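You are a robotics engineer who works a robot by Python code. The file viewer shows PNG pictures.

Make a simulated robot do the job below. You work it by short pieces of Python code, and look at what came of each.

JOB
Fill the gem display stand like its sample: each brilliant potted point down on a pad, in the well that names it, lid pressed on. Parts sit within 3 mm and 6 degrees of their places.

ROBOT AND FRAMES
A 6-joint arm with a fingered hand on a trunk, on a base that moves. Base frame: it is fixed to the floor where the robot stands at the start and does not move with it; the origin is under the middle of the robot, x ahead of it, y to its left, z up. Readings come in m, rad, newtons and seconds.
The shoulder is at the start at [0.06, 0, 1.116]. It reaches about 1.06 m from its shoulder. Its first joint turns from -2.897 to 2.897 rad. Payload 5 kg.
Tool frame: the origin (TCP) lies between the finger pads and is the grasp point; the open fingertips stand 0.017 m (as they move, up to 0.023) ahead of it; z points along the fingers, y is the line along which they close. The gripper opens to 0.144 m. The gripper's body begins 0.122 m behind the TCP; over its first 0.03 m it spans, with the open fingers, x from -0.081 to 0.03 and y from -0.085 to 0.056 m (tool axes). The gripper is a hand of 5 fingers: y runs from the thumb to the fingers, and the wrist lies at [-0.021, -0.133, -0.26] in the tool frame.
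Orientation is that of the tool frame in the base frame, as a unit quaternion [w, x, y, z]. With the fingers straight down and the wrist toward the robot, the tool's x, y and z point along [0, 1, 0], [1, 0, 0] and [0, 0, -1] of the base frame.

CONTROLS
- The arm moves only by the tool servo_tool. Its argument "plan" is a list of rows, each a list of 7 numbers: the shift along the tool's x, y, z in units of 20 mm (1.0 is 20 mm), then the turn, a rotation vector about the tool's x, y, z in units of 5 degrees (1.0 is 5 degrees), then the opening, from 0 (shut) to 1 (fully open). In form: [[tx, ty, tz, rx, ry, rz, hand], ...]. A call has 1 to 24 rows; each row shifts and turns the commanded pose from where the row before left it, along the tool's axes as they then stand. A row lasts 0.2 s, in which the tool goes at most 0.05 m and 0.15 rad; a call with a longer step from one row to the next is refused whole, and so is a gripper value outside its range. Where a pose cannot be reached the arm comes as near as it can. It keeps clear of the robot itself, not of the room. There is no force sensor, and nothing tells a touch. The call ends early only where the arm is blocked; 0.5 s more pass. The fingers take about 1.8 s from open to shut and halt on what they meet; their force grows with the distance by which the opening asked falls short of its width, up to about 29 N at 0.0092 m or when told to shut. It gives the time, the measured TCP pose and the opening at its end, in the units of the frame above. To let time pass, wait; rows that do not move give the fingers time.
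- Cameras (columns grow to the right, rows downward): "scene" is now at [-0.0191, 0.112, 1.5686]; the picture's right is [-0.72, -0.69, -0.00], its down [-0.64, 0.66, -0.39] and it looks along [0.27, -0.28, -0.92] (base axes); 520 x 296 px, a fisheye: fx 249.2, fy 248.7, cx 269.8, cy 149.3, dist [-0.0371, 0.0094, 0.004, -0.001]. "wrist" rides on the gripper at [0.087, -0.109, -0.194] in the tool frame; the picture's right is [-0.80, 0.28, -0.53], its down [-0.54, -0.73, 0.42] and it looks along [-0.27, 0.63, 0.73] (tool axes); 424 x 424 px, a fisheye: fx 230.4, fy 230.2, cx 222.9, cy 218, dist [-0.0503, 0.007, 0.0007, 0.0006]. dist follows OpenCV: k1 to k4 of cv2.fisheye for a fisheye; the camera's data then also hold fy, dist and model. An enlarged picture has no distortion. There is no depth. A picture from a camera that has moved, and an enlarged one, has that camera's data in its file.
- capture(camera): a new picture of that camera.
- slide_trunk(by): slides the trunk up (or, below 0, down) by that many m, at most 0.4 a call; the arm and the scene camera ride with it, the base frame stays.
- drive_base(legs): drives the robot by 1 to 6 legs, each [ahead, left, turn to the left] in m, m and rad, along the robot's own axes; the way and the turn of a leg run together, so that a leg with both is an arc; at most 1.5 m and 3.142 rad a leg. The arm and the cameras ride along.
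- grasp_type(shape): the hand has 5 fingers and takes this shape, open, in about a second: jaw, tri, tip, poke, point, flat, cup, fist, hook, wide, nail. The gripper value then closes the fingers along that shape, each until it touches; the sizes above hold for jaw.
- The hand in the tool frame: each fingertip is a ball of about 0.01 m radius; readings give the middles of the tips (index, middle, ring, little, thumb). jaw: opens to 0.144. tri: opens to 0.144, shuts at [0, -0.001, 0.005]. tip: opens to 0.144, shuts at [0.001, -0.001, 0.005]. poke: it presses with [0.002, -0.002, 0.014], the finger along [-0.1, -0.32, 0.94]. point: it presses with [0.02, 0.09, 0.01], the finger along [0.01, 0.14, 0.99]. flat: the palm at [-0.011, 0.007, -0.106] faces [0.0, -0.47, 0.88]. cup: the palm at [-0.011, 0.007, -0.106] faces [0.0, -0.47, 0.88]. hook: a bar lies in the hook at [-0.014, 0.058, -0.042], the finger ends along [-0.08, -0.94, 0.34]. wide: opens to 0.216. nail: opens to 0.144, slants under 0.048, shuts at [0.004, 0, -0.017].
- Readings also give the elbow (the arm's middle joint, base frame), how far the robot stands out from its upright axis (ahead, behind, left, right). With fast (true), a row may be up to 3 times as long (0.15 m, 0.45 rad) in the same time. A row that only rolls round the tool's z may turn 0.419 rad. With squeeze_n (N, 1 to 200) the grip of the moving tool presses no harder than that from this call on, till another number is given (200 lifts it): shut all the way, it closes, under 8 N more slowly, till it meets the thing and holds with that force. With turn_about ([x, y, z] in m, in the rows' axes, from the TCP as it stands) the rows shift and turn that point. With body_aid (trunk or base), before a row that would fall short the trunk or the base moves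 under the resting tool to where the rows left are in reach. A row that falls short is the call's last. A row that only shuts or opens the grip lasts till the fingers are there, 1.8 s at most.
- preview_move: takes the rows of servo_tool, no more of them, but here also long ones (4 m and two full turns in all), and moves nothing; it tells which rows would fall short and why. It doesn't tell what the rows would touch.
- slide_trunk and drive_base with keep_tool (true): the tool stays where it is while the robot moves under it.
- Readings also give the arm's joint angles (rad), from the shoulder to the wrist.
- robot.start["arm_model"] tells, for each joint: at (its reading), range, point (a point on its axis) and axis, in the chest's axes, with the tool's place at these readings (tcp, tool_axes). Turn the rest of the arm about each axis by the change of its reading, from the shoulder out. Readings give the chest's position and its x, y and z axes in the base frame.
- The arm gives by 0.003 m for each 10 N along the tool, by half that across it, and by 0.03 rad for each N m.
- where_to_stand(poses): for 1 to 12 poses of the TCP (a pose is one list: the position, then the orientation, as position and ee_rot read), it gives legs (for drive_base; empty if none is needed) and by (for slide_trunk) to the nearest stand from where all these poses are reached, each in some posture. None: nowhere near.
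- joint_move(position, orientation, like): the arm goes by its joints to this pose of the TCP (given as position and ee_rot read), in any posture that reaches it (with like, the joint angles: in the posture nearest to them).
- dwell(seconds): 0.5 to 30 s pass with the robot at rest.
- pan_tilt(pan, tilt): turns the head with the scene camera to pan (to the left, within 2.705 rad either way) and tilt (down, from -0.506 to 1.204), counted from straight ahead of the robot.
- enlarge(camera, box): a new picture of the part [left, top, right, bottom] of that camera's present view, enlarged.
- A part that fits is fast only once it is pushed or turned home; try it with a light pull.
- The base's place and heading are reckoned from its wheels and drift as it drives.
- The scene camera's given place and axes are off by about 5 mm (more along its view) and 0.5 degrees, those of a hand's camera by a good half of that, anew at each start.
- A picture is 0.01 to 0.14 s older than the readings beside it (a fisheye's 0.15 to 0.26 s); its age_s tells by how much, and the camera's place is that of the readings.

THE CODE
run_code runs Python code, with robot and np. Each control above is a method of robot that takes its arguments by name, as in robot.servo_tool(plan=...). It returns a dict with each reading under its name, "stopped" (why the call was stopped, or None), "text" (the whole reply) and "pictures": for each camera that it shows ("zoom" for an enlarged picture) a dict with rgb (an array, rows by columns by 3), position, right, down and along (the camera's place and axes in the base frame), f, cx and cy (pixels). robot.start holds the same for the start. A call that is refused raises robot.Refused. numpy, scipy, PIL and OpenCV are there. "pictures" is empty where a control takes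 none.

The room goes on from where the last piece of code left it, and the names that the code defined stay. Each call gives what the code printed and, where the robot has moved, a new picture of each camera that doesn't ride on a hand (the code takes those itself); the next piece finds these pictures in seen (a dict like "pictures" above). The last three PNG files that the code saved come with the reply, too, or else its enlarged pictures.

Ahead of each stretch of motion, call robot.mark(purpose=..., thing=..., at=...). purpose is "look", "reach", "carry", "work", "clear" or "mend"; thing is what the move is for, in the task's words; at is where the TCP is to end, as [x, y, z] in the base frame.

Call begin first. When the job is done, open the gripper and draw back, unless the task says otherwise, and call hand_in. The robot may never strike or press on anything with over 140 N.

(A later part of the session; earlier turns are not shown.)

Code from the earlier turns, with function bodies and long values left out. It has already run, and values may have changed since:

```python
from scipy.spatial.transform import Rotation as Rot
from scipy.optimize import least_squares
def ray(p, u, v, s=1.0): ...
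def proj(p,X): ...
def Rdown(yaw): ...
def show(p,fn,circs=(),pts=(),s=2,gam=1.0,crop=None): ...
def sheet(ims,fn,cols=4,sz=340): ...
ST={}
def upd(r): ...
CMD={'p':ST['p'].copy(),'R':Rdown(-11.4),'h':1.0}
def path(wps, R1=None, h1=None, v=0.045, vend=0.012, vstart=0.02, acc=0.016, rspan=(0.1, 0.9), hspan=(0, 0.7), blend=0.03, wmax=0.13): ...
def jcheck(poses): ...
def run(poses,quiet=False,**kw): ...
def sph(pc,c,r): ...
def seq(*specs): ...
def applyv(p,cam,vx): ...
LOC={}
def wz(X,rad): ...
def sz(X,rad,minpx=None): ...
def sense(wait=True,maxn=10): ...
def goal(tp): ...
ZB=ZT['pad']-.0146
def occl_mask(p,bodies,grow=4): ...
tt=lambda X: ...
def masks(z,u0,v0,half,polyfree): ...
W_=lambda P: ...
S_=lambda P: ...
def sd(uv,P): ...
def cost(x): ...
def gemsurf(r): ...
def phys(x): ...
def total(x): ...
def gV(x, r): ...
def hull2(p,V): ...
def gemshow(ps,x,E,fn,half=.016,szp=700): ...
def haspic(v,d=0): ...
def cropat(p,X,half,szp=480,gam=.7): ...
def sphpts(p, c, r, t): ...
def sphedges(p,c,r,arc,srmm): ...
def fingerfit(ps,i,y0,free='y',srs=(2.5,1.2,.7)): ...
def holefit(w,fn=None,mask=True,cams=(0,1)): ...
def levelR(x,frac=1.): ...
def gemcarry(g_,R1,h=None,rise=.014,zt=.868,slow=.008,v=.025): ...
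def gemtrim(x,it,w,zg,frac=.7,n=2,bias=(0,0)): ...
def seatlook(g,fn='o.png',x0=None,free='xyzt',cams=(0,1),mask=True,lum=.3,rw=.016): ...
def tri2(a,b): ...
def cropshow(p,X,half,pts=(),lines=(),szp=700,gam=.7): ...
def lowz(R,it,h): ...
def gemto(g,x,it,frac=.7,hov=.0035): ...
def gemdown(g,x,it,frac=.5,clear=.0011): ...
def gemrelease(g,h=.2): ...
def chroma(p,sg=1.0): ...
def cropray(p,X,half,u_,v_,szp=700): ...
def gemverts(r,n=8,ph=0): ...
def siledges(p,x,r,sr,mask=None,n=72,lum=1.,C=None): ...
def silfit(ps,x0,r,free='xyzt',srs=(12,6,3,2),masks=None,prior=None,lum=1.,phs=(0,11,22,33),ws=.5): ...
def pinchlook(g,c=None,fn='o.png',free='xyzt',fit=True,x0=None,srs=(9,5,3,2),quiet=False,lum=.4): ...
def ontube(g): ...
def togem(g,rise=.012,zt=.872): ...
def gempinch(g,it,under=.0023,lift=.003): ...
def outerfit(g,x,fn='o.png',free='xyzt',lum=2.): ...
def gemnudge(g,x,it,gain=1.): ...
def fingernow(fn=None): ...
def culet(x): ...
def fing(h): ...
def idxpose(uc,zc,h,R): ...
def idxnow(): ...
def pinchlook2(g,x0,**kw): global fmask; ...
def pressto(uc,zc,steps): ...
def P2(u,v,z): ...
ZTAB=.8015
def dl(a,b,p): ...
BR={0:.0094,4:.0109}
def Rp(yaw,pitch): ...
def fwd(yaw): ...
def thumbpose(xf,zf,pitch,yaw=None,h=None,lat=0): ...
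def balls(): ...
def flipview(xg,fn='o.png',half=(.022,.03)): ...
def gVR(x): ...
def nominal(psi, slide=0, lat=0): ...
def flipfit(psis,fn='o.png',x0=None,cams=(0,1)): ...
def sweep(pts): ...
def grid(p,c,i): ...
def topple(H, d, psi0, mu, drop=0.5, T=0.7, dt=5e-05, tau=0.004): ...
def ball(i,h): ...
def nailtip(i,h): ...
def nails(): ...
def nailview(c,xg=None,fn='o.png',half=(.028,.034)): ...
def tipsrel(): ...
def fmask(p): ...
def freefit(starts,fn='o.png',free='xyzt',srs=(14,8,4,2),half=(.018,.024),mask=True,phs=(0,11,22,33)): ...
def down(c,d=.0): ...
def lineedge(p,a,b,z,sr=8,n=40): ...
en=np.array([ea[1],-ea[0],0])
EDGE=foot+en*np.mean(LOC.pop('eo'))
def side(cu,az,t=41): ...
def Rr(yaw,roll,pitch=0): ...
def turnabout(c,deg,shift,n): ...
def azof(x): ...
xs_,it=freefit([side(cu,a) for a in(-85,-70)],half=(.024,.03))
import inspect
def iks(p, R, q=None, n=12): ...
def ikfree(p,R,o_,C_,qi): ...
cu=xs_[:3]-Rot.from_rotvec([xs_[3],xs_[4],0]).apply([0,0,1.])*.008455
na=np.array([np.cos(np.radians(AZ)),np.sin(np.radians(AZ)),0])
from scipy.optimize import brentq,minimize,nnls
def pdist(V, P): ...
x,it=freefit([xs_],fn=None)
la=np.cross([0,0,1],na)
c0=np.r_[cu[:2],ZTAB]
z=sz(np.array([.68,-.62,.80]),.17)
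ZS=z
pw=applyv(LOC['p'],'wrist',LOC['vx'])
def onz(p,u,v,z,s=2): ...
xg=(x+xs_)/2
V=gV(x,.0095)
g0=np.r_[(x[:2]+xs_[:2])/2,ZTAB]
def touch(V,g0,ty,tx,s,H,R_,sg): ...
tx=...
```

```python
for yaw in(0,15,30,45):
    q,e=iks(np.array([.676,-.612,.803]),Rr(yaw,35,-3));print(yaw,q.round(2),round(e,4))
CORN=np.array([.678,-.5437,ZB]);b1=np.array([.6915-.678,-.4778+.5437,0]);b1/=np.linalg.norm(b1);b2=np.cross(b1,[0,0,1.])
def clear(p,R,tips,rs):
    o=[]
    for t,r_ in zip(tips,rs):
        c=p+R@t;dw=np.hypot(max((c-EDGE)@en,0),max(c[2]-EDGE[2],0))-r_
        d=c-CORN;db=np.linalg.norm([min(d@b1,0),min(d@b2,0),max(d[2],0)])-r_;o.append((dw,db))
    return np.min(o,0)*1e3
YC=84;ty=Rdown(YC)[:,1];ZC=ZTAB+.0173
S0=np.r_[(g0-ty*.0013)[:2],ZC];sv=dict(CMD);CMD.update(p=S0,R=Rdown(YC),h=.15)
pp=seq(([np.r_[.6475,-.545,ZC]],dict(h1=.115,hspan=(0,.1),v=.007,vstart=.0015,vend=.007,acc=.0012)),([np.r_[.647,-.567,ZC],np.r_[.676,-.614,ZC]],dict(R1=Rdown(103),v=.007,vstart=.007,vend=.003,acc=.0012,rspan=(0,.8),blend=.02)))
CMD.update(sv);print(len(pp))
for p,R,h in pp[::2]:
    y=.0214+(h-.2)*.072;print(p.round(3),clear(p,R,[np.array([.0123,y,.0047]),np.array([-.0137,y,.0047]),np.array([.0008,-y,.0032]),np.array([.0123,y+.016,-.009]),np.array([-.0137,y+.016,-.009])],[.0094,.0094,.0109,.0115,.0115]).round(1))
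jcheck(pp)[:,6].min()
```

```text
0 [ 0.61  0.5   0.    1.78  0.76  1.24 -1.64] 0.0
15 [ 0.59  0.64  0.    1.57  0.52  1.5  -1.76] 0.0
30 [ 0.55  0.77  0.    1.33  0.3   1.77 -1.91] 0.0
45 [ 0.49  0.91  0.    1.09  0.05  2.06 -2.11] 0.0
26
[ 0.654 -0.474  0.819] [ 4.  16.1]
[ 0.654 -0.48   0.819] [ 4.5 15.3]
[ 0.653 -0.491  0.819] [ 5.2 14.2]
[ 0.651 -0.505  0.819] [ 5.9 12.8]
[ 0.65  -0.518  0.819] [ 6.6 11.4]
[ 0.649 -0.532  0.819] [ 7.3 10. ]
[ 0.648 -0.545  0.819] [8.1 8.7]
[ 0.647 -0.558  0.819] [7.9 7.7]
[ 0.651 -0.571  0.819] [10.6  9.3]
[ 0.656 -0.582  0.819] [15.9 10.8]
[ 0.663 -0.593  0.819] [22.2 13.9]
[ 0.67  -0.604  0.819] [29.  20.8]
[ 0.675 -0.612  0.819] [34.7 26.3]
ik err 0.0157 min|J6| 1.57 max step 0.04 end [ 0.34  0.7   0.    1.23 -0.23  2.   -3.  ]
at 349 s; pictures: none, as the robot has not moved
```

```python
robot.mark(purpose='mend',thing='amethyst',at=S0.tolist())
off=LOC['tp']-CMD['p'];off=np.array([-.0005,.0021,.0019])
g_=S0-off+[0,0,.0012]
pp=seq(([g_+[0,0,.016]],dict(R1=Rdown(YC),h1=.16,v=.004,vstart=.003,vend=.004,rspan=(0,1),hspan=(0,1))),([g_],dict(v=.004,vstart=.004,vend=.002,acc=.001)))
jcheck(pp);print(len(pp));run(pp,squeeze_n=200);sense();print(ST['r']['fingertips'],ST['r']['gripper_width'])
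print('off target',((LOC['tp']-S0)*1e3).round(2))
def tri_mask(p):
    T=np.array(ST['r']['fingertips']);out=[]
    for i in(0,1,4):
        bk=np.array([.0,-.017,-.032]) if i==4 else np.array([0,.02,-.02])
        out.append(np.vstack([sph(p,LOC['tp']+LOC['tR']@(T[i]+bk*s),BR[4 if i==4 else 0]+.0007+.003*s) for s in(0,1)]))
    return out
nailview(x[:3],x,half=(.034,.045))
```

```text
ik err 0.0 min|J6| 1.57 max step 0.08 end [ 0.21  0.41  0.    1.7   0.17  1.57 -2.6 ]
9
t 351.0 pos [ 0.6559 -0.4721  0.8213] err mm [0.8 2.2 3.2] rot err deg [ 0.34 -0.02  0.16] w 0.0237 J [0.208, 0.408, 0.0, 1.693, 0.175, 1.574, -2.595] chest z 0.9465
  tips [[0.0124, 0.021, 0.006], [-0.0126, 0.0213, 0.0048], [-0.0351, -0.0106, -0.078], [-0.0514, -0.0131, -0.088], [0.0002, -0.0227, 0.004]]
scene lm {'dR': 0.09, 'dY': 0.03, 'dG': 0.0, 'dB': 0.2, 'dP': 0.16, 'lid1': 0.06, 'lid2': 0.01, 'lid3': 0.04}
true-read mm [-0.75 -0.14 -1.46] true-cmd mm [0.02 2.09 1.94] rot true-cmd [ 0.36 -0.16  0.03] true [ 0.65515 -0.47224  0.82004]
[[0.0124, 0.021, 0.006], [-0.0126, 0.0213, 0.0048], [-0.0351, -0.0106, -0.078], [-0.0514, -0.0131, -0.088], [0.0002, -0.0227, 0.004]] 0.0237
off target [ 0.52 -0.01  1.24]
at 352 s; pictures: scene, o.png
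```

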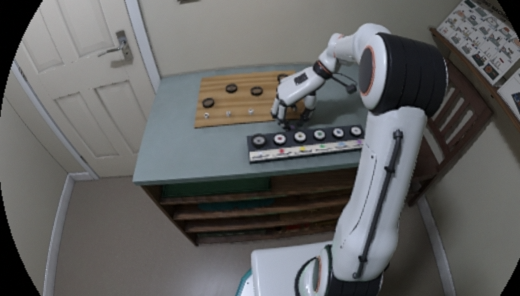

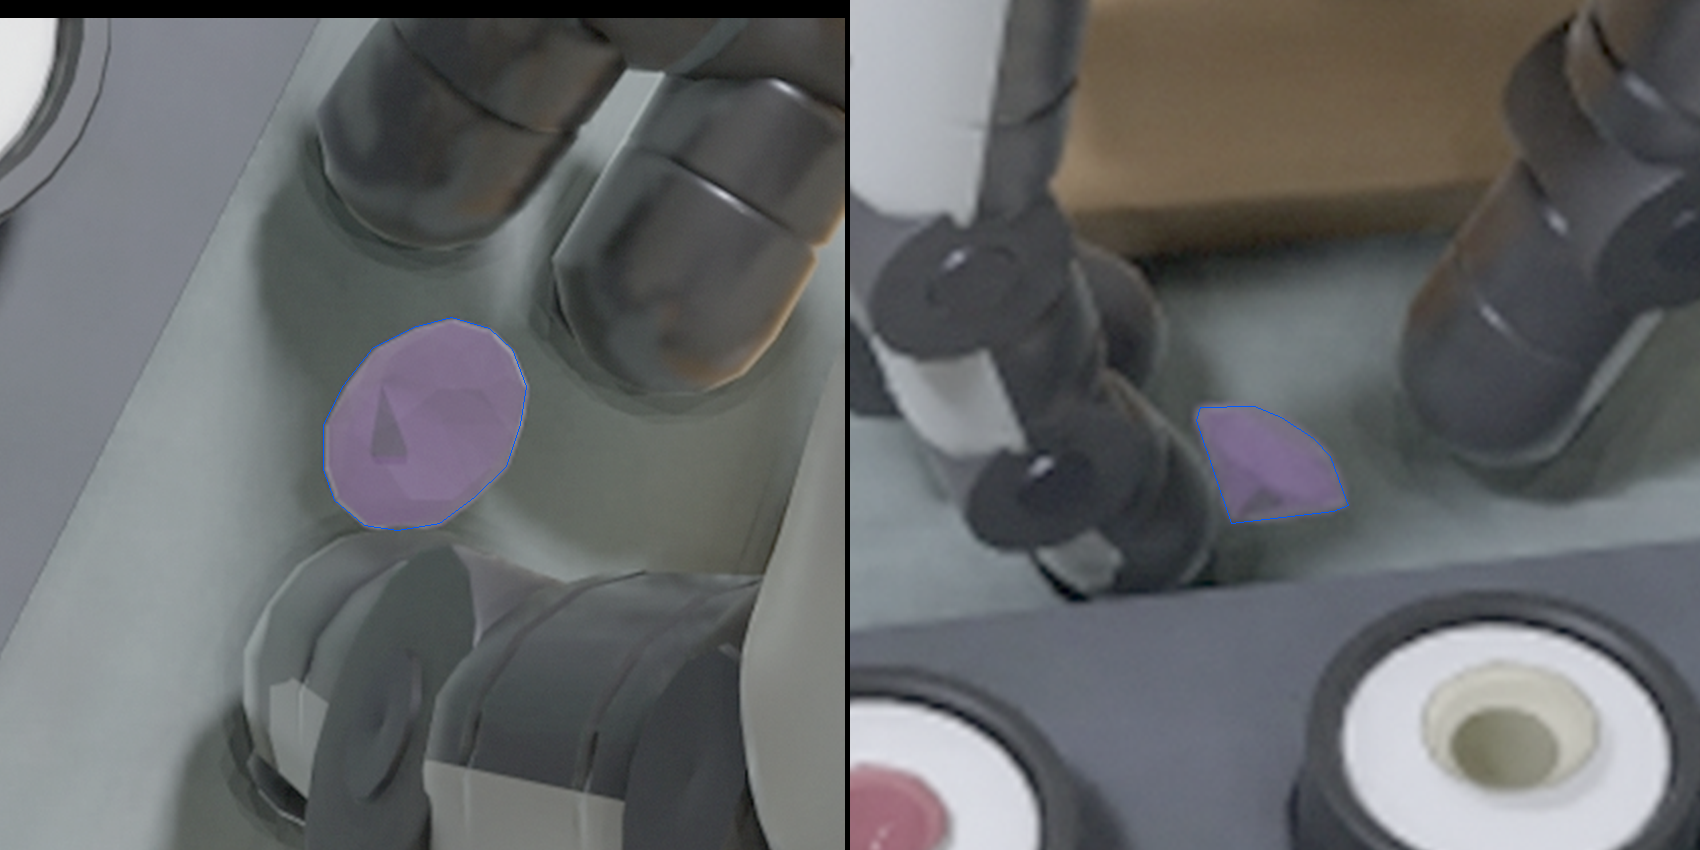

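```python
off=LOC['tp']-CMD['p'];ZC=ZTAB+.0177
robot.mark(purpose='mend',thing='amethyst',at=[.672,-.622,ZC])
pp=path([np.r_[.6485,-.535,ZC]-off],h1=.06,hspan=(0,.12),v=.006,vstart=.001,vend=.003,acc=.0008)
pp=[(np.r_[p[:2],ZC-off[2]],R,h) for p,R,h in pp]
print(len(pp));run(pp,squeeze_n=2);sense();print(ST['r']['fingertips'])
_fm=fmask
def fmask(p): return tri_mask(p) if ST['r']['shape']=='tri' else _fm(p)
c=np.r_[(LOC['tp']+LOC['tR']@[0,.003,0])[:2],ZTAB+.0064]
st=[side(np.r_[c[:2],ZTAB]-.0056*np.array([np.cos(a),np.sin(a),0]),np.degrees(a)) for a in np.radians([-70,-100])]
x,it=freefit(st,half=(.03,.035));print('AZ',azof(x))
```

```text
15
t 354.9 pos [ 0.6478 -0.5353  0.819 ] err mm [-0.7  1.8  1.7] rot err deg [ 0.34 -0.13  0.04] w 0.0097 J [0.316, 0.466, 0.0, 1.611, 0.096, 1.672, -2.698] chest z 0.9465
  tips [[0.0124, 0.0139, 0.0061], [-0.0123, 0.0147, 0.0053], [-0.0347, -0.0097, -0.0782], [-0.052, -0.0108, -0.0878], [0.0003, -0.016, 0.0033]]
scene lm {'dR': 0.08, 'dY': 0.02, 'dG': 0.04, 'dB': 0.21, 'dP': 0.14, 'lid1': 0.1, 'lid2': 0.09, 'lid3': 0.09, 'lid4': 0.09}
true-read mm [ 0.18 -0.47 -0.68] true-cmd mm [-0.4   1.52  1.06] rot true-cmd [ 0.31 -0.09  0.02] true [ 0.64808 -0.53557  0.81832]
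[[0.0124, 0.0139, 0.0061], [-0.0123, 0.0147, 0.0053], [-0.0347, -0.0097, -0.0782], [-0.052, -0.0108, -0.0878], [0.0003, -0.016, 0.0033]]
at [ 0.6487 -0.5321  0.8093] table normal [ 0.531 -0.384  0.755] tilt 40.9 in tool [-0.25  3.49  9.08] lowest 1.36 m 0.046 [31, 44]
AZ -35.90971533356824
at 355 s; pictures: scene, o.png
```

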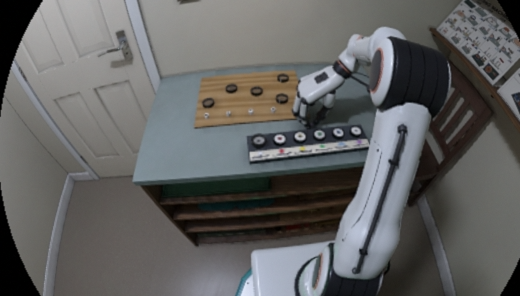

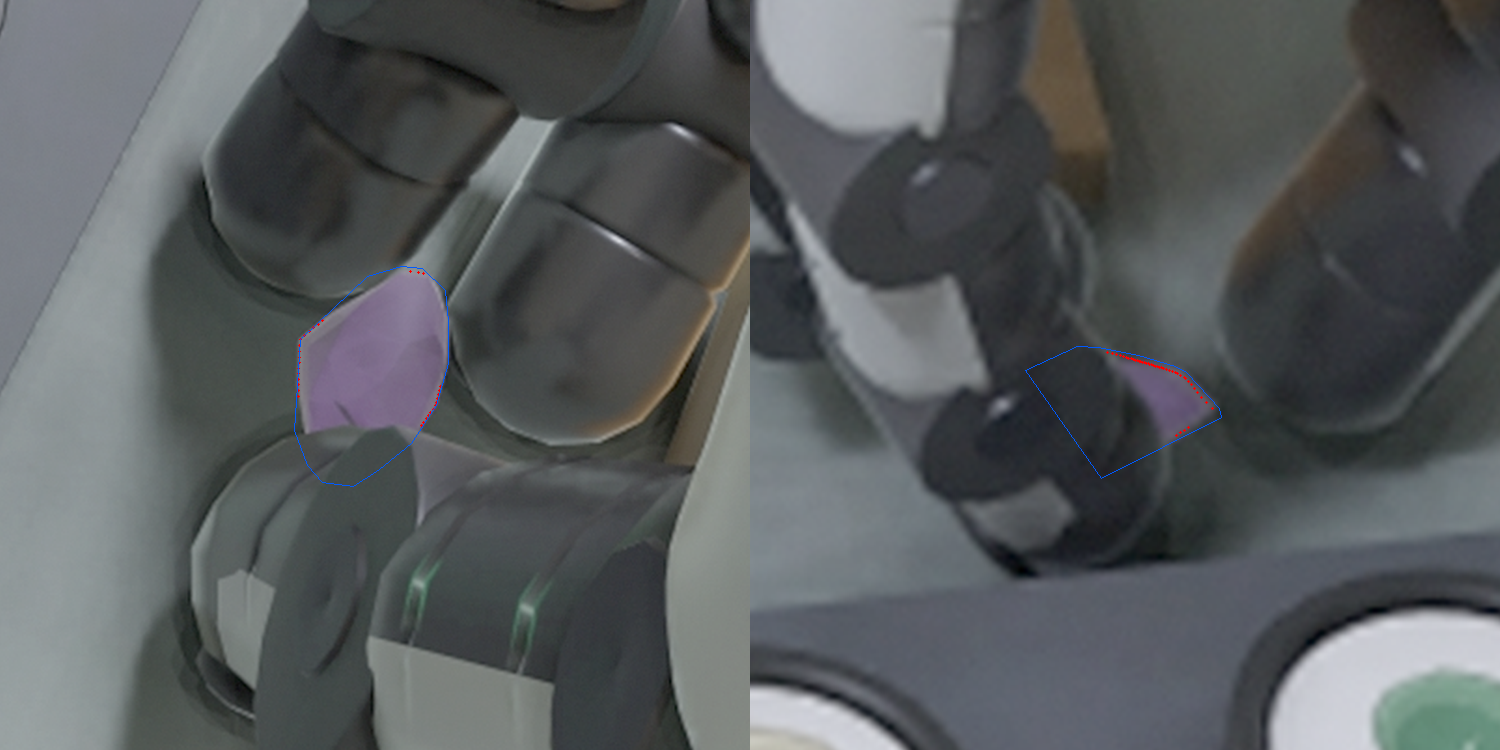

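```python
def sidefit(c,azs,mks=((2,),(0,1,2)),fn='o.png',half=(.022,.03),cams=(0,1),free='xyzt',lum=.3):
    ps=[wz(c,.022),sz(c,.02,minpx=20)];mk=[occl_mask(p,[fmask(p)[i] for i in mks[j]],(5,3)[j]) if len(mks[j]) else None for j,p in enumerate(ps)]
    ps=[ps[j] for j in cams];mk=[mk[j] for j in cams];res=[]
    for az in azs:
        a=np.radians(az);s=side(np.r_[c[:2],ZTAB]-.0056*np.array([np.cos(a),np.sin(a),0]),az)
        r=silfit(ps,s,.0095,free=free,srs=(12,7,4,2),lum=lum,masks=mk,ws=.8,phs=(0,15,30));res.append((r[2]+.3*(1-sum(map(len,r[1]))/192),r));print('  start',az,'->',round(azof(r[0])),round(r[2],3),[len(e) for e in r[1]])
    x,E,m=min(res,key=lambda t:t[0])[1];V=gV(x,x[6]);it=LOC['tR'].T@(x[:3]-LOC['tp'])
    print('at',x[:3].round(4),'AZ',round(azof(x),1),'tilt',np.degrees(np.hypot(*x[3:5])).round(1),'in tool',(it*1e3).round(2),'lowest',round((V[:,2].min()-ZTAB)*1e3,2),'m',round(m,3))
    if fn:sheet([cropshow(p,x[:3],half[j],szp=750,gam=.6,pts=[E[j]],lines=[np.vstack([hull2(p,V)[0]]*2)]) for j,p in enumerate(ps)],fn,2,750)
    return x,it
x,it=sidefit(x[:3],(-40,-15))
for yaw in(50,65,80,95):
    q,e=iks(np.array([.66,-.615,.803]),Rr(yaw,35,-3));print(yaw,q.round(2),round(e,4))
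```

```text
start -40 -> -36 0.08 [61, 39]
  start -15 -> -27 0.098 [66, 29]
at [ 0.6484 -0.5328  0.8099] AZ -35.6 tilt 45.1 in tool [-0.03  2.72  8.46] lowest 1.82 m 0.08
50 [ 0.49  0.92  0.    1.07 -0.04  2.15 -2.21] 0.0
65 [ 0.43  1.06  0.    0.83 -0.37  2.5  -2.53] 0.0
80 [ 0.36  1.13  0.    0.68 -0.79  2.86 -2.98] 0.0062
95 [ 0.28  1.05  0.    0.8  -0.8   2.69 -3.  ] 0.0283
at 355 s; pictures: o.png
```

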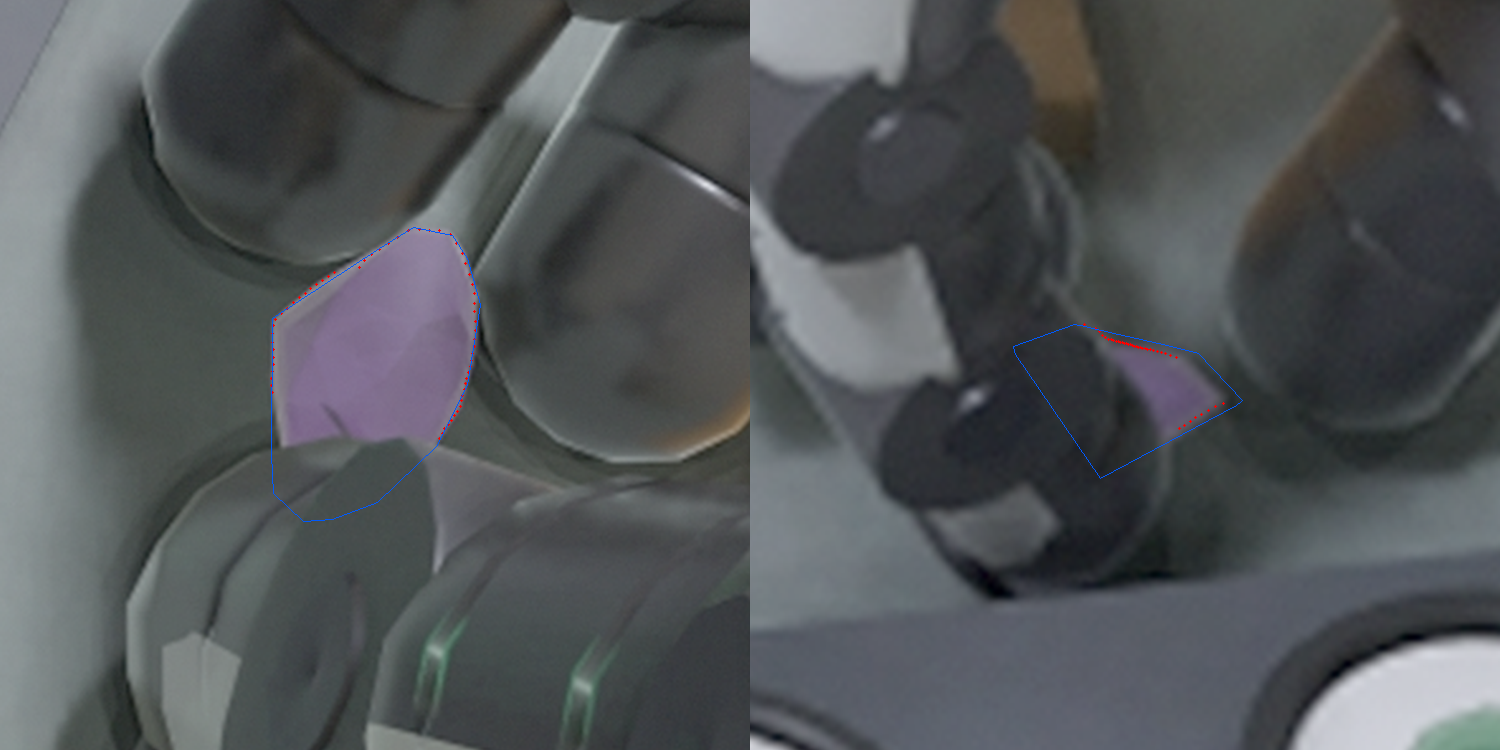

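```python
off=np.array([-.0004,.0017,.0012]);ZC=ZTAB+.0175
robot.mark(purpose='mend',thing='amethyst',at=[.666,-.626,ZC])
pp=seq(([np.r_[.6475,-.562,ZC]-off,np.r_[.669,-.606,ZC]-off,np.r_[.6695,-.612,ZC]-off],dict(v=.006,vstart=.002,vend=.004,acc=.001,blend=.015)),
       ([np.r_[.6685,-.620,ZC]-off,np.r_[.664,-.627,ZC]-off],dict(R1=Rdown(58),v=.003,vstart=.003,vend=.0015,acc=.0007,rspan=(0,.9),blend=.006)))
print(len(pp));jcheck(pp);print(np.min([clear(p+off,R,[np.array([.0123,.0145,.0047]),np.array([-.0137,.0145,.0047]),np.array([.0008,-.016,.0032]),np.array([.0123,.031,-.009]),np.array([-.0137,.031,-.009])],[.0094,.0094,.0109,.0115,.0115]) for p,R,h in pp],0))
run(pp);sense()
c=np.r_[(LOC['tp']+LOC['tR']@[0,.003,0])[:2],ZTAB+.0064]
x,it=sidefit(c,(-90,-62,-35),half=(.03,.035))
```

```text
23
ik err 0.0 min|J6| 1.48 max step 0.07 end [ 0.48  0.49  0.    1.58  0.26  1.48 -2.4 ]
[7.34132 5.83457]
t 360.2 pos [ 0.665  -0.6271  0.8196] err mm [0.6 1.6 1.8] rot err deg [ 0.06  0.22 -0.05] w 0.0097 J [0.469, 0.489, 0.0, 1.573, 0.251, 1.484, -2.389] chest z 0.9459
  tips [[0.0124, 0.0139, 0.0061], [-0.0123, 0.0147, 0.0053], [-0.0347, -0.0097, -0.0782], [-0.052, -0.0108, -0.0878], [0.0003, -0.016, 0.0033]]
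scene lm {'dR': 0.08, 'dY': 0.02, 'dG': 0.01, 'dB': 0.21, 'dP': 0.13, 'lid1': 0.09, 'lid2': 0.07, 'lid3': 0.09, 'lid4': 0.09}
true-read mm [ 0.16  0.28 -0.26] true-cmd mm [0.56 1.68 1.34] rot true-cmd [-0.03  0.06  0.01] true [ 0.66496 -0.62702  0.81914]
  start -90 -> -65 0.082 [65, 57]
  start -62 -> -64 0.079 [62, 56]
  start -35 -> -63 0.078 [62, 57]
at [ 0.6675 -0.6242  0.8085] AZ -65.4 tilt 44.4 in tool [-0.66  3.71 10.61] lowest 0.47 m 0.082
at 361 s; pictures: scene, o.png
```

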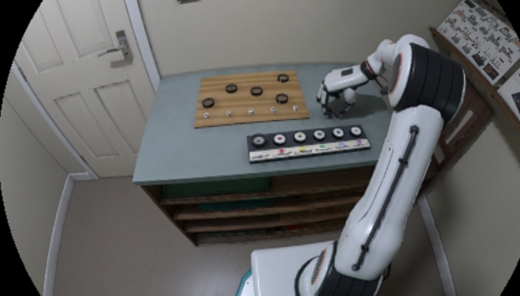

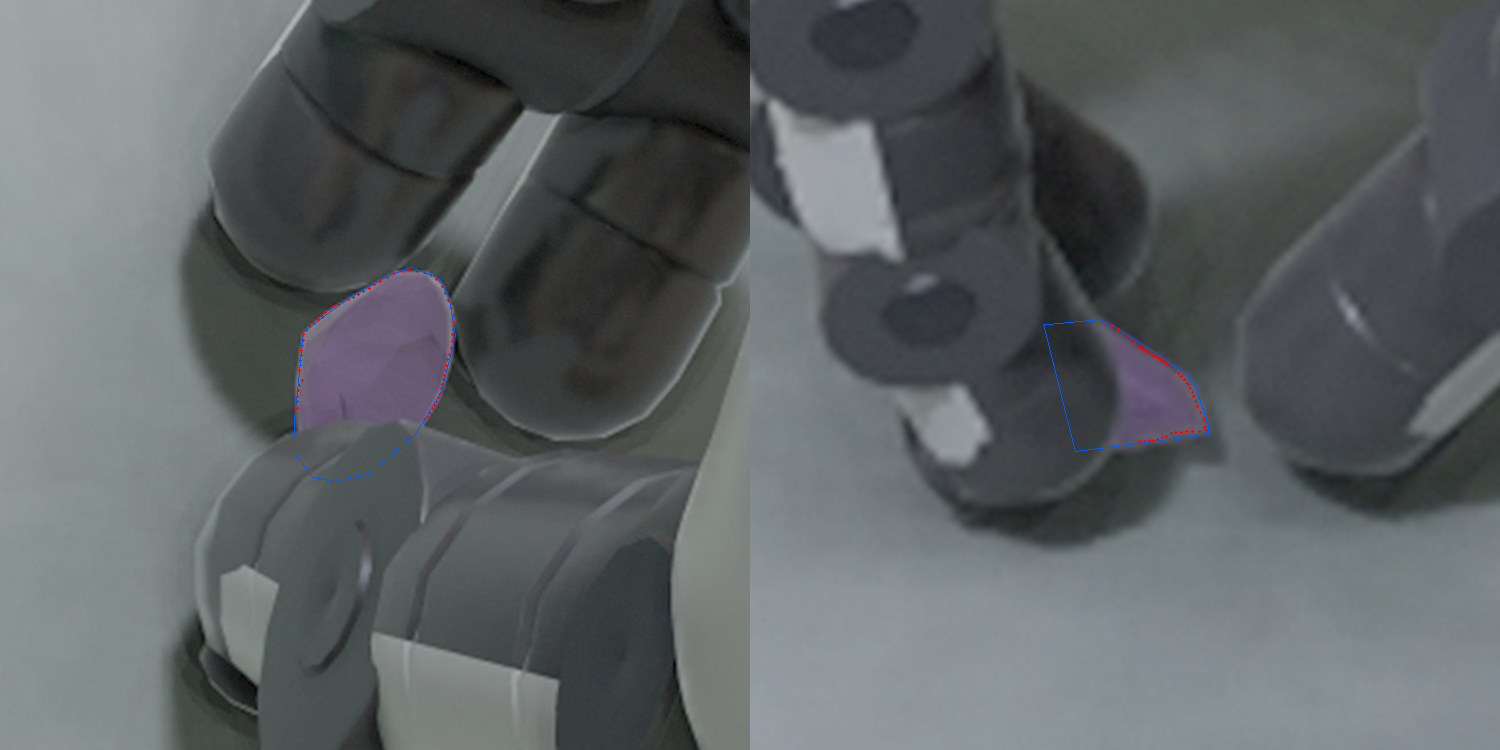

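```python
G1=np.r_[x[:2],ZTAB+.0064];YN=26;RN=Rr(YN,35,-2);NOTCH=np.array([.0033,-.0006,-.0082])
tg=G1-RN@NOTCH
robot.mark(purpose='clear',thing='amethyst',at=[tg[0],tg[1],.86])
p0=CMD['p'].copy();by=CMD['R'][:,1]
pp=[(p0+by*.001,CMD['R'],.13),(p0+by*.0015+[0,0,.001],CMD['R'],.2)];sv=dict(CMD);CMD['p'],CMD['R'],CMD['h']=pp[-1]
pp+=seq(([p0+by*.0015+[0,0,.014]],dict(v=.007,vstart=.004,vend=.007,h1=.35,hspan=(0,1))),([np.r_[tg[0]+.008,tg[1]-.015,.858]],dict(R1=Rr(YN+6,12,-1),h1=.8,v=.012,vstart=.009,vend=.006,acc=.003,rspan=(0,1),hspan=(0,1))));CMD.update(sv)
jcheck(pp);print(len(pp));run(pp,squeeze_n=200)
upd(robot.grasp_type(shape='nail'));CMD['h']=1.
robot.mark(purpose='mend',thing='amethyst',at=tg.tolist())
hv=goal(tg)-RN[:,2]*.020+[0,0,.002]
pp=path([hv],R1=RN,h1=.2,v=.005,vstart=.003,vend=.003,acc=.001,rspan=(0,.8),hspan=(0,.85));jcheck(pp);print(len(pp));run(pp+[pp[-1]])
sense();print(ST['r']['fingertips'])
x,it=sidefit(G1,(-64,),mks=((0,1),(0,1)),half=(.04,.06))
```

```text
ik err 0.0 min|J6| 1.45 max step 0.1 end [ 0.52  0.47  0.    1.54  0.33  1.45 -1.92]
10
t 363.2 pos [ 0.6761 -0.6352  0.86  ] err mm [0.7 1.8 2. ] rot err deg [ 0.42  0.15 -0.24] w 0.0954 J [0.515, 0.469, 0.0, 1.532, 0.33, 1.45, -1.911] chest z 0.9458
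  tips [[0.0136, 0.0588, 0.0063], [-0.0123, 0.0595, 0.0059], [-0.0347, -0.0097, -0.0782], [-0.052, -0.0108, -0.0878], [0.0002, -0.0604, 0.0037]]
ik err 0.0 min|J6| 1.48 max step 0.05 end [ 0.58  0.75  0.    1.32  0.3   1.76 -1.85]
10
t 367.2 pos [ 0.6727 -0.6339  0.818 ] err mm [1.1 1.5 1.1] rot err deg [-0.07  0.05 -0.12] w 0.0298 J [0.578, 0.742, 0.0, 1.333, 0.3, 1.758, -1.847] chest z 0.9458
  tips [[0.0025, 0.0261, -0.0146], [-0.0129, -0.0049, -0.0667], [-0.0347, -0.0097, -0.0782], [-0.052, -0.0108, -0.0878], [0.0029, -0.0253, -0.0176]]
scene lm {'dR': 0.06, 'dY': 0.03, 'dG': 0.01, 'dB': 0.19, 'dP': 0.13, 'lid1': 0.09, 'lid2': 0.07, 'lid3': 0.08, 'lid4': 0.08}
true-read mm [-1.12  1.69  1.53] true-cmd mm [0.01 3.19 2.73] rot true-cmd [-0.08  0.07 -0.25] true [ 0.67158 -0.63221  0.81963]
[[0.0025, 0.0261, -0.0146], [-0.0129, -0.0049, -0.0667], [-0.0347, -0.0097, -0.0782], [-0.052, -0.0108, -0.0878], [0.0029, -0.0253, -0.0176]]
  start -64 -> -75 0.07 [63, 92]
at [ 0.6665 -0.624   0.8077] AZ -75.1 tilt 40.9 in tool [ 1.05 -1.36 15.24] lowest -0.2 m 0.07
at 368 s; pictures: scene, o.png
```

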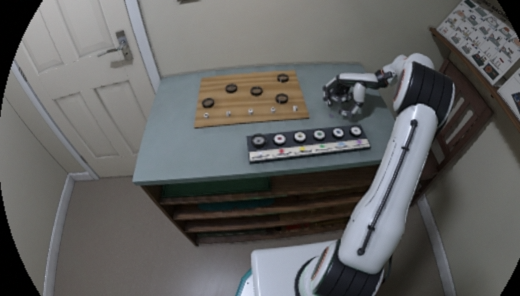

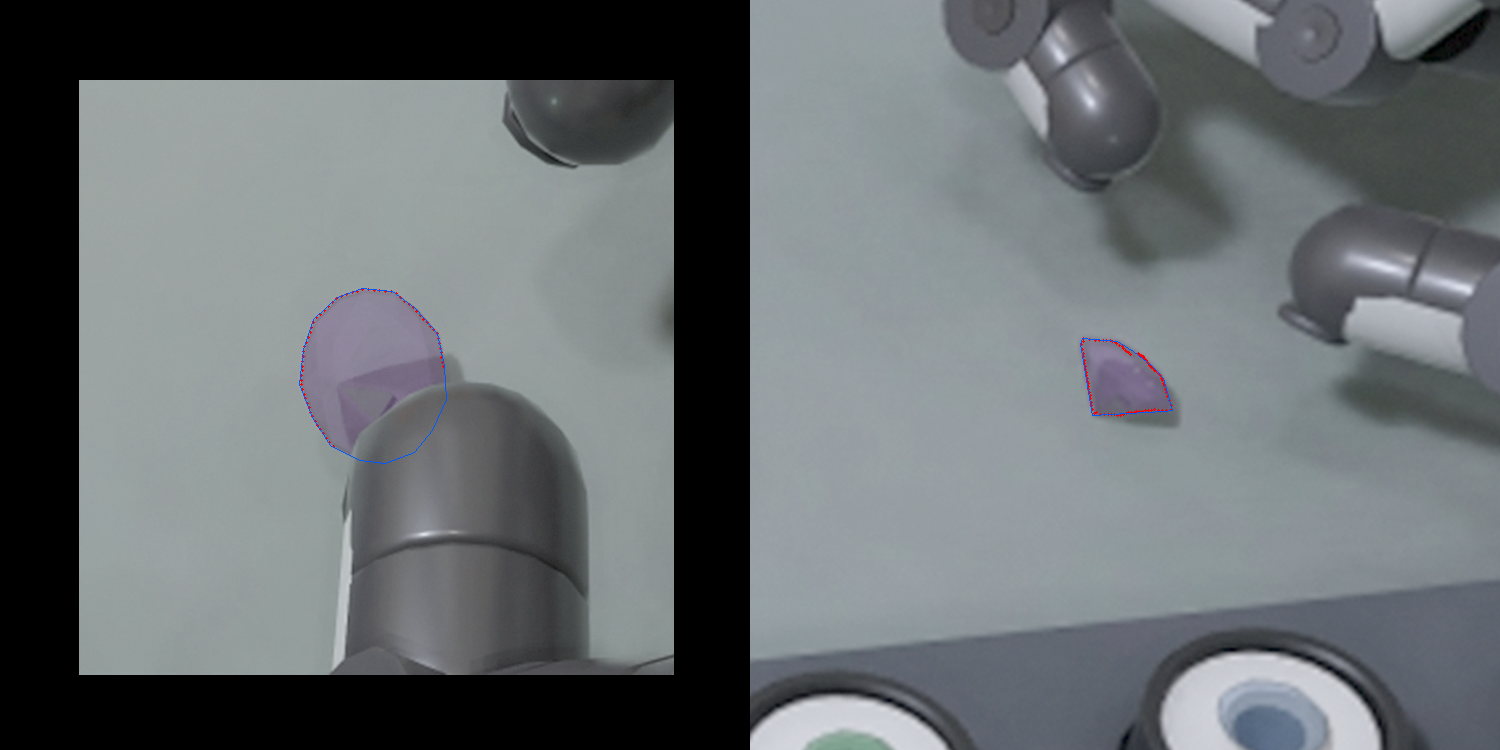

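```python
T=np.array(ST['r']['fingertips']);W=lambda t:LOC['tp']+LOC['tR']@np.array(t)
PN={}
ims=[]
for i in(0,4):
    c=W(T[i]+[0,0,.004])
    PN[i]=[wz(c,.02),sz(c,.02,minpx=20)]
    for p in PN[i]:
        ims.append(cropshow(p,c,.019,szp=800,gam=.6,pts=[sph(p,W(T[i]),BR[i]),proj(p,[W(T[i]),W(T[i]+([0,-.005,.0112] if i==0 else [0,.007,.0123]))])]))
sheet(ims,'a.png',2,800)
z=sz(W([-.03,0,-.05]),.085);PH=z;show(z,'b.png',s=2.6,gam=.6,pts=[proj(z,[W(t) for t in T])])
```

```text
at 368 s; pictures: a.png, b.png
```

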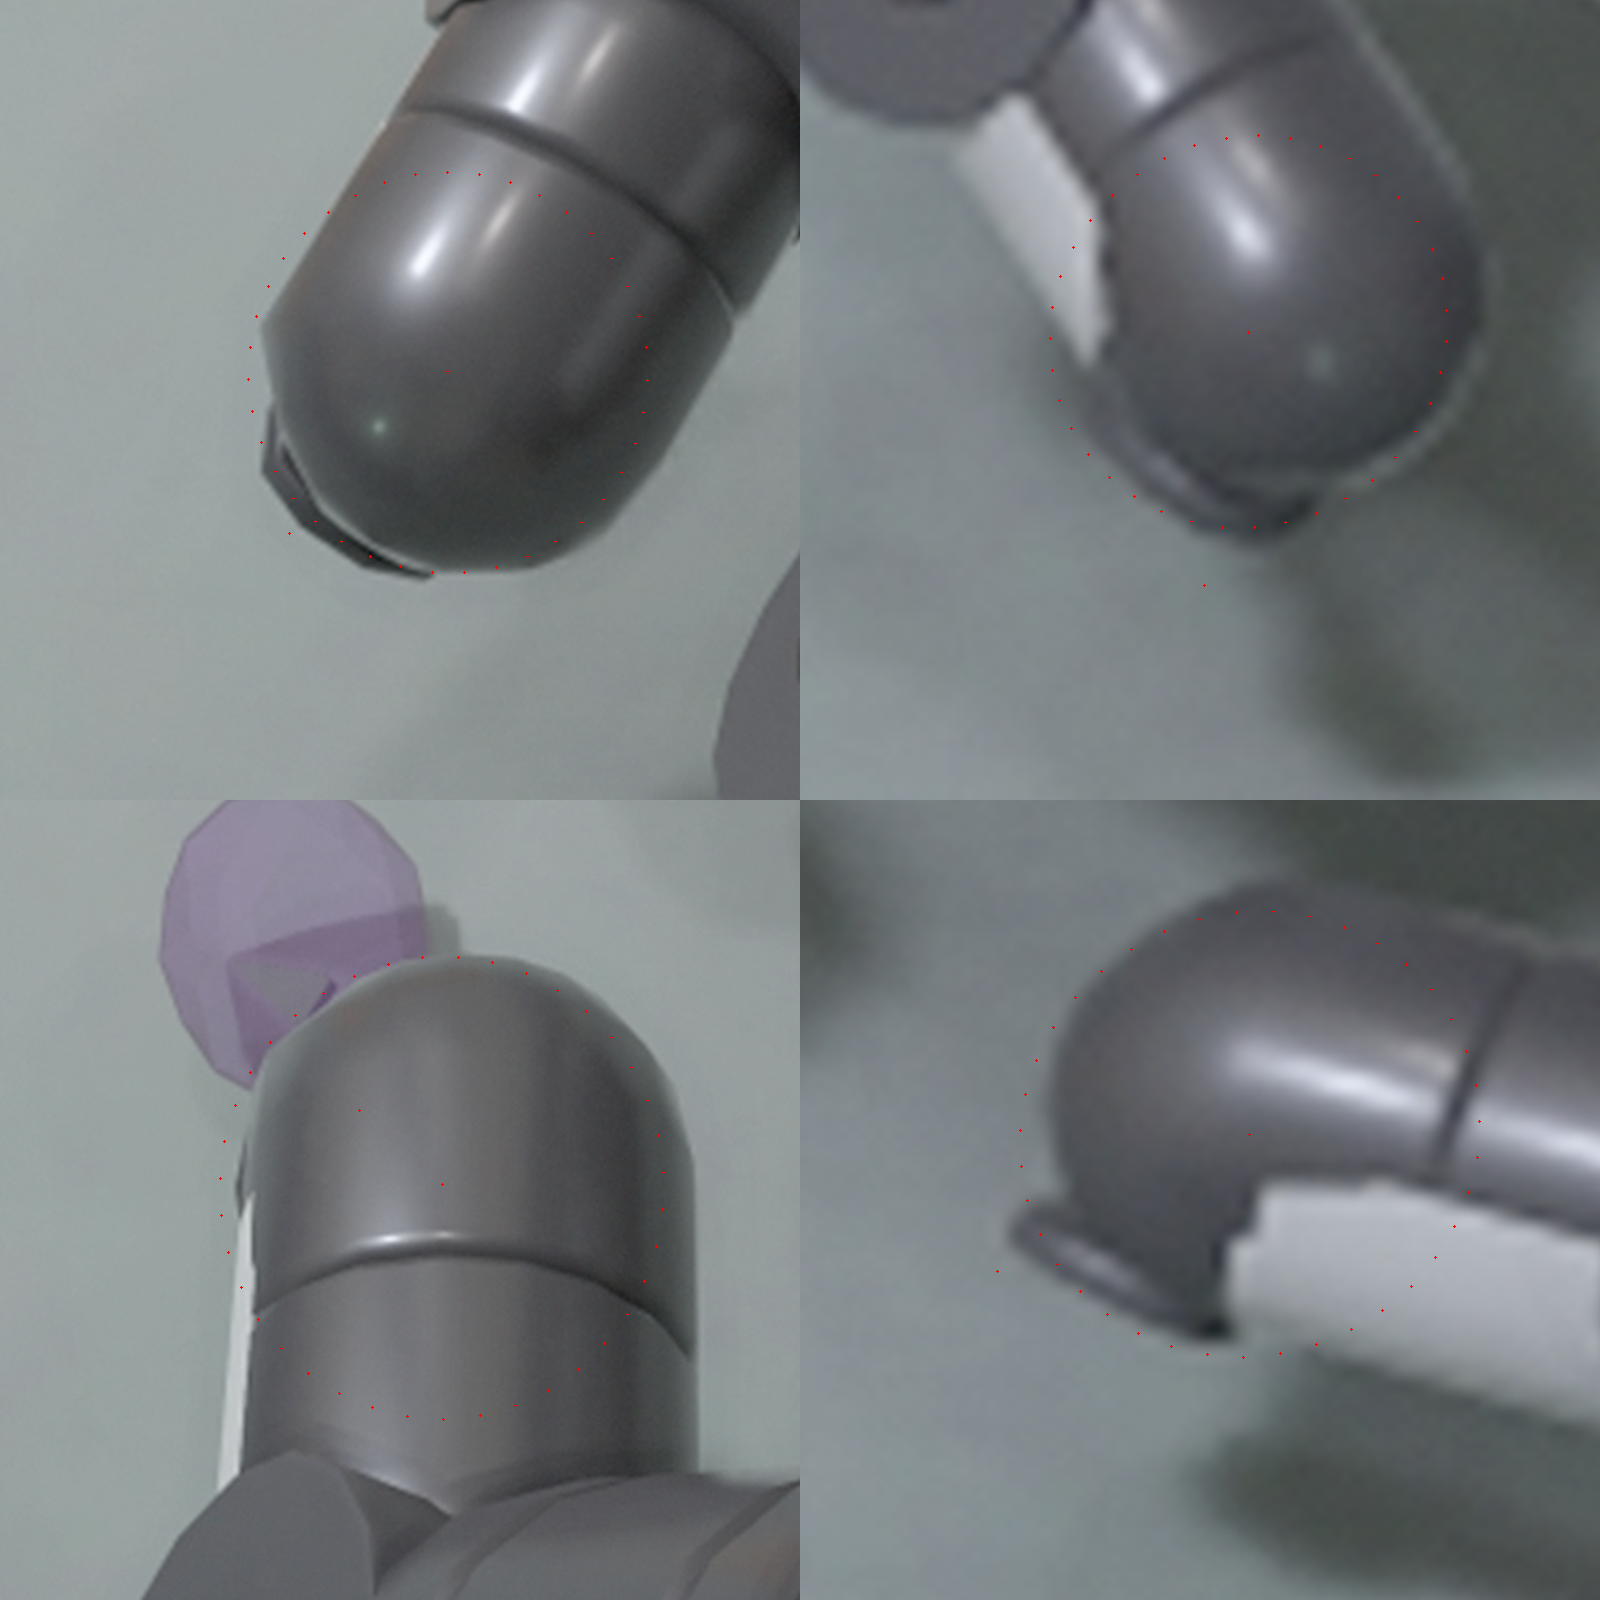

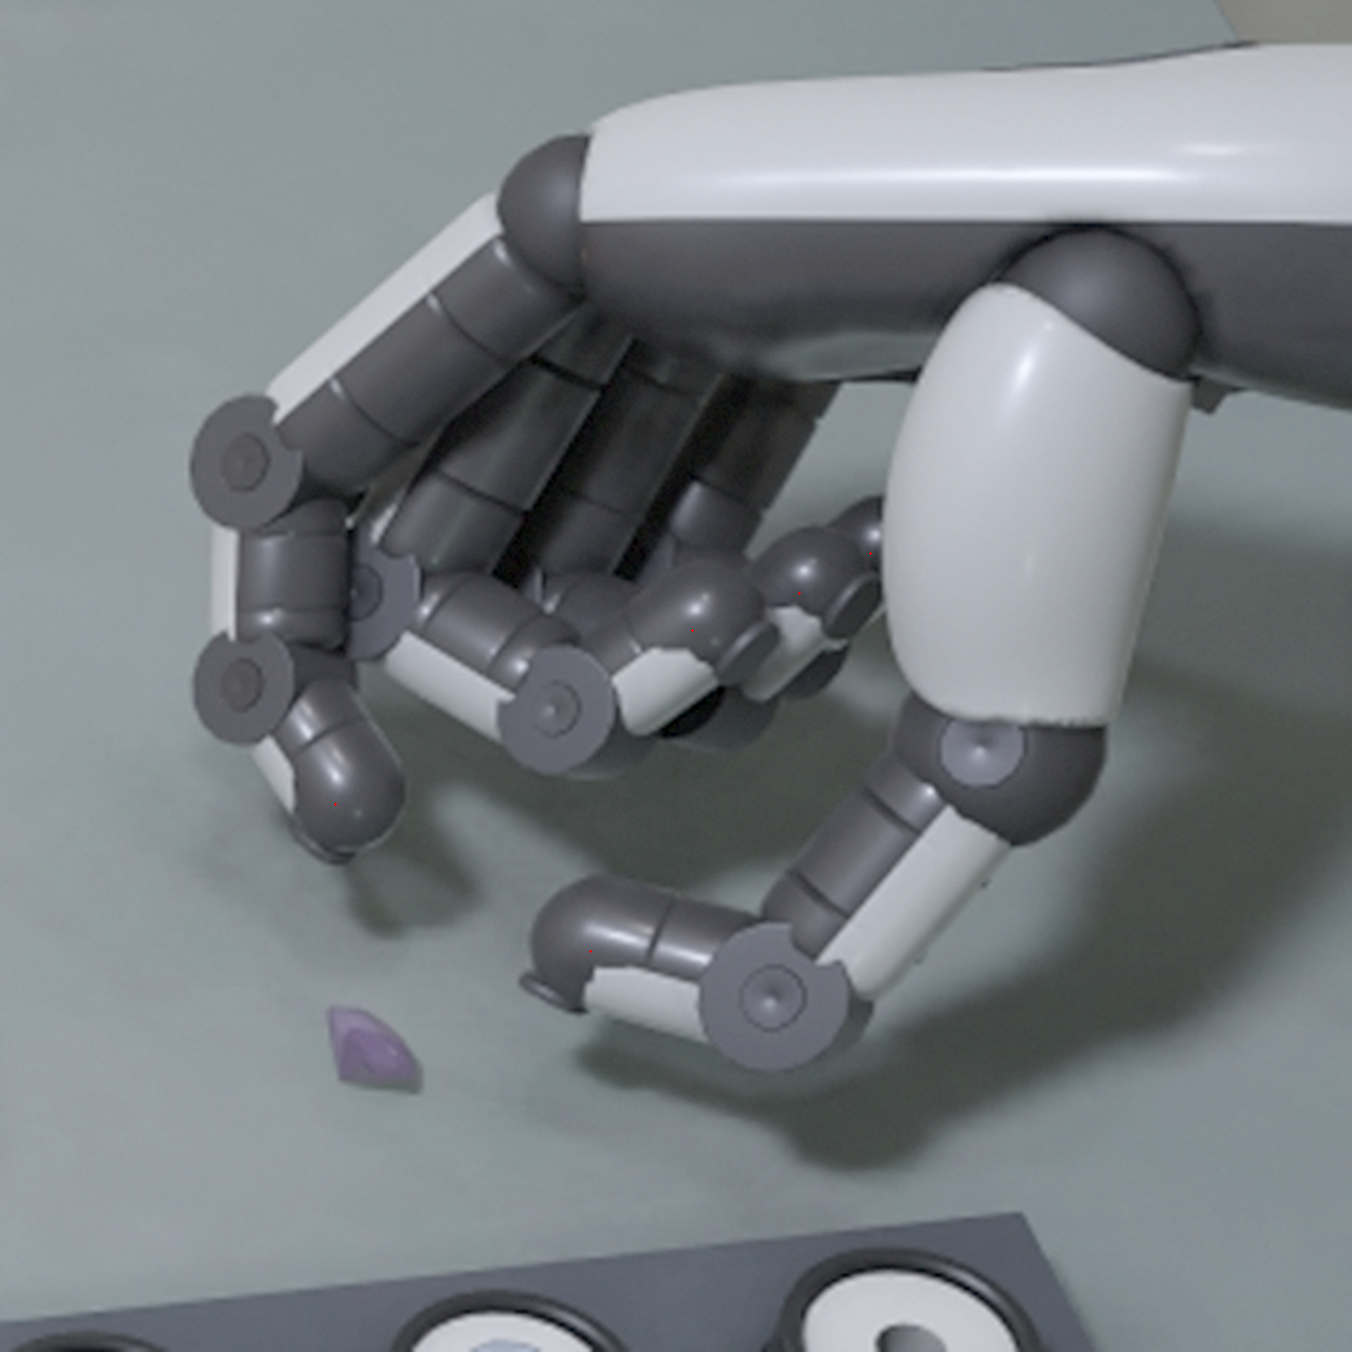

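```python
TT=lambda X:LOC['tR'].T@(np.array(X)-LOC['tp'])
def tray(i,j,u,v): return cropray(PN[i][j],W(T[i]+[0,0,.004]),.019,u,v,szp=800)
def rayd(r_,X): d=X-r_[0];return np.linalg.norm(d-r_[1]*(d@r_[1]))
BO={0:([(268,345),(280,420),(315,490),(360,535),(420,565),(480,572),(540,565),(600,528)],[(685,290),(670,380),(630,440),(580,478),(530,487),(430,475),(660,190)]),
    4:([(262,270),(320,205),(400,165),(480,155),(560,175),(640,235),(680,300),(695,370),(248,350)],[(470,80),(380,115),(300,180),(260,250),(250,310),(270,390)])}
NO={0:([(275,408),(263,440),(262,475),(298,525),(365,570),(432,580)],[(280,385),(292,440),(330,485),(400,530),(455,545),(500,530),(530,495)]),
    4:([(237,390),(243,345)],[(208,435),(230,405),(260,400),(240,468),(300,500),(370,535),(435,540)])}
BC={};NM={}
for i in(0,4):
    rs=[(j,tray(i,j,*uv)) for j in(0,1) for uv in BO[i][j]]
    s=least_squares(lambda y:[(rayd(r_,W(y[:3]))-y[3])*1e3*(1,.5)[j] for j,r_ in rs],np.r_[T[i],BR[i]],x_scale=1e-3);BC[i]=s.x
    print(i,'ball',(s.x*1e3).round(2),'read',T[i]*1e3,'res',s.fun.std().round(2))
    rs=[(j,tray(i,j,*uv)) for j in(0,1) for uv in NO[i][j]];sg=-1 if i==0 else 1
    def ell(y):
        Q=Rot.from_euler('zxy',[y[3],y[4],y[5]]).inv().as_matrix();return BC[i][:3]+y[:3]*1e-3,Q,np.array([y[6],y[7],y[8]])*1e-3
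    def f(y):
        c,Q,ax=ell(y);o=[]
        for j,(p,d) in rs:
            pl_=Q.T@(TT(p)-c)/ax;dl=Q.T@(LOC['tR'].T@d)/ax;dl/=np.linalg.norm(dl);m=pl_-dl*(pl_@dl);k=np.linalg.norm(m);nrm=m/k/ax
            o.append((k-1)/np.linalg.norm(nrm)*1e3*(1,.6)[j])
        return np.r_[o,(y[6]-6)*.3,(y[7]-5.5)*.3,(y[8]-.9)*.8,y[3]*1.5,y[5]*1.5,y[0]*.1]
    s=min([least_squares(f,[0,sg*1.,9,0,sg*t,0,6,5.5,.9]) for t in(-.6,.6)],key=lambda s:s.cost);c,Q,ax=ell(s.x);NM[i]=(c-BC[i][:3],Q,ax)
    tip=max([c+Q[:,1]*ax[1]*k for k in(1,-1)],key=lambda t:t[1]*sg)
    print('  nail',s.x.round(2),'tip rel ball',((tip-BC[i][:3])*1e3).round(2),'normal',Q[:,2].round(2),'res',s.fun[:len(rs)].std().round(2))
def onx(u,v,xt):
    p,d=ray(PH,u,v,2.6);p=TT(p);d=LOC['tR'].T@d;return ((p+d*(xt-p[0])/d[0])*1e3).round(1)
print('mid DIP',onx(556,708,-.002),onx(556,770,-.002),'mid PIP',onx(362,595,-.003),'idx DIP',onx(243,685,.014),'idx PIP',onx(243,460,.015))
print('mid low',onx(600,778,-.022),'ring low',onx(720,750,-.044),'little low',onx(800,698,-.062),'thumb IP',onx(773,997,.018),onx(773,1070,.018))
show(applyv(LOC['p'],'wrist',LOC['vx']),'a.png',s=2.4,gam=.6)
```

```text
0 ball [  2.53  25.17 -17.18   9.44] read [  2.5  26.1 -14.6] res 0.13
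  nail [-1.69  0.08  8.92 -0.04  0.11  0.29  6.53  6.68  0.92] tip rel ball [-1.43 -6.56  9.64] normal [-0.29  0.09  0.95] res 0.18
4 ball [  2.67 -25.91 -19.84  11.12] read [  2.9 -25.3 -17.6] res 0.15
  nail [ 0.81  1.91 11.02  0.   -0.01  0.11  6.24  6.34  0.93] tip rel ball [ 0.83  8.24 11.11] normal [-0.11 -0.01  0.99] res 0.09
mid DIP [ -2.    4.  -46.3] [ -2.   -1.8 -38. ] mid PIP [ -3.   44.  -44.6] idx DIP [ 14.   47.1 -24.4] idx PIP [ 15.   67.6 -55. ]
mid low [-22.   -2.3 -37.9] ring low [-44.  -10.2 -49.3] little low [-62.  -11.4 -61.2] thumb IP [ 18.  -59.  -29.9] [ 18.  -65.6 -20.5]
at 368 s; pictures: a.png
```

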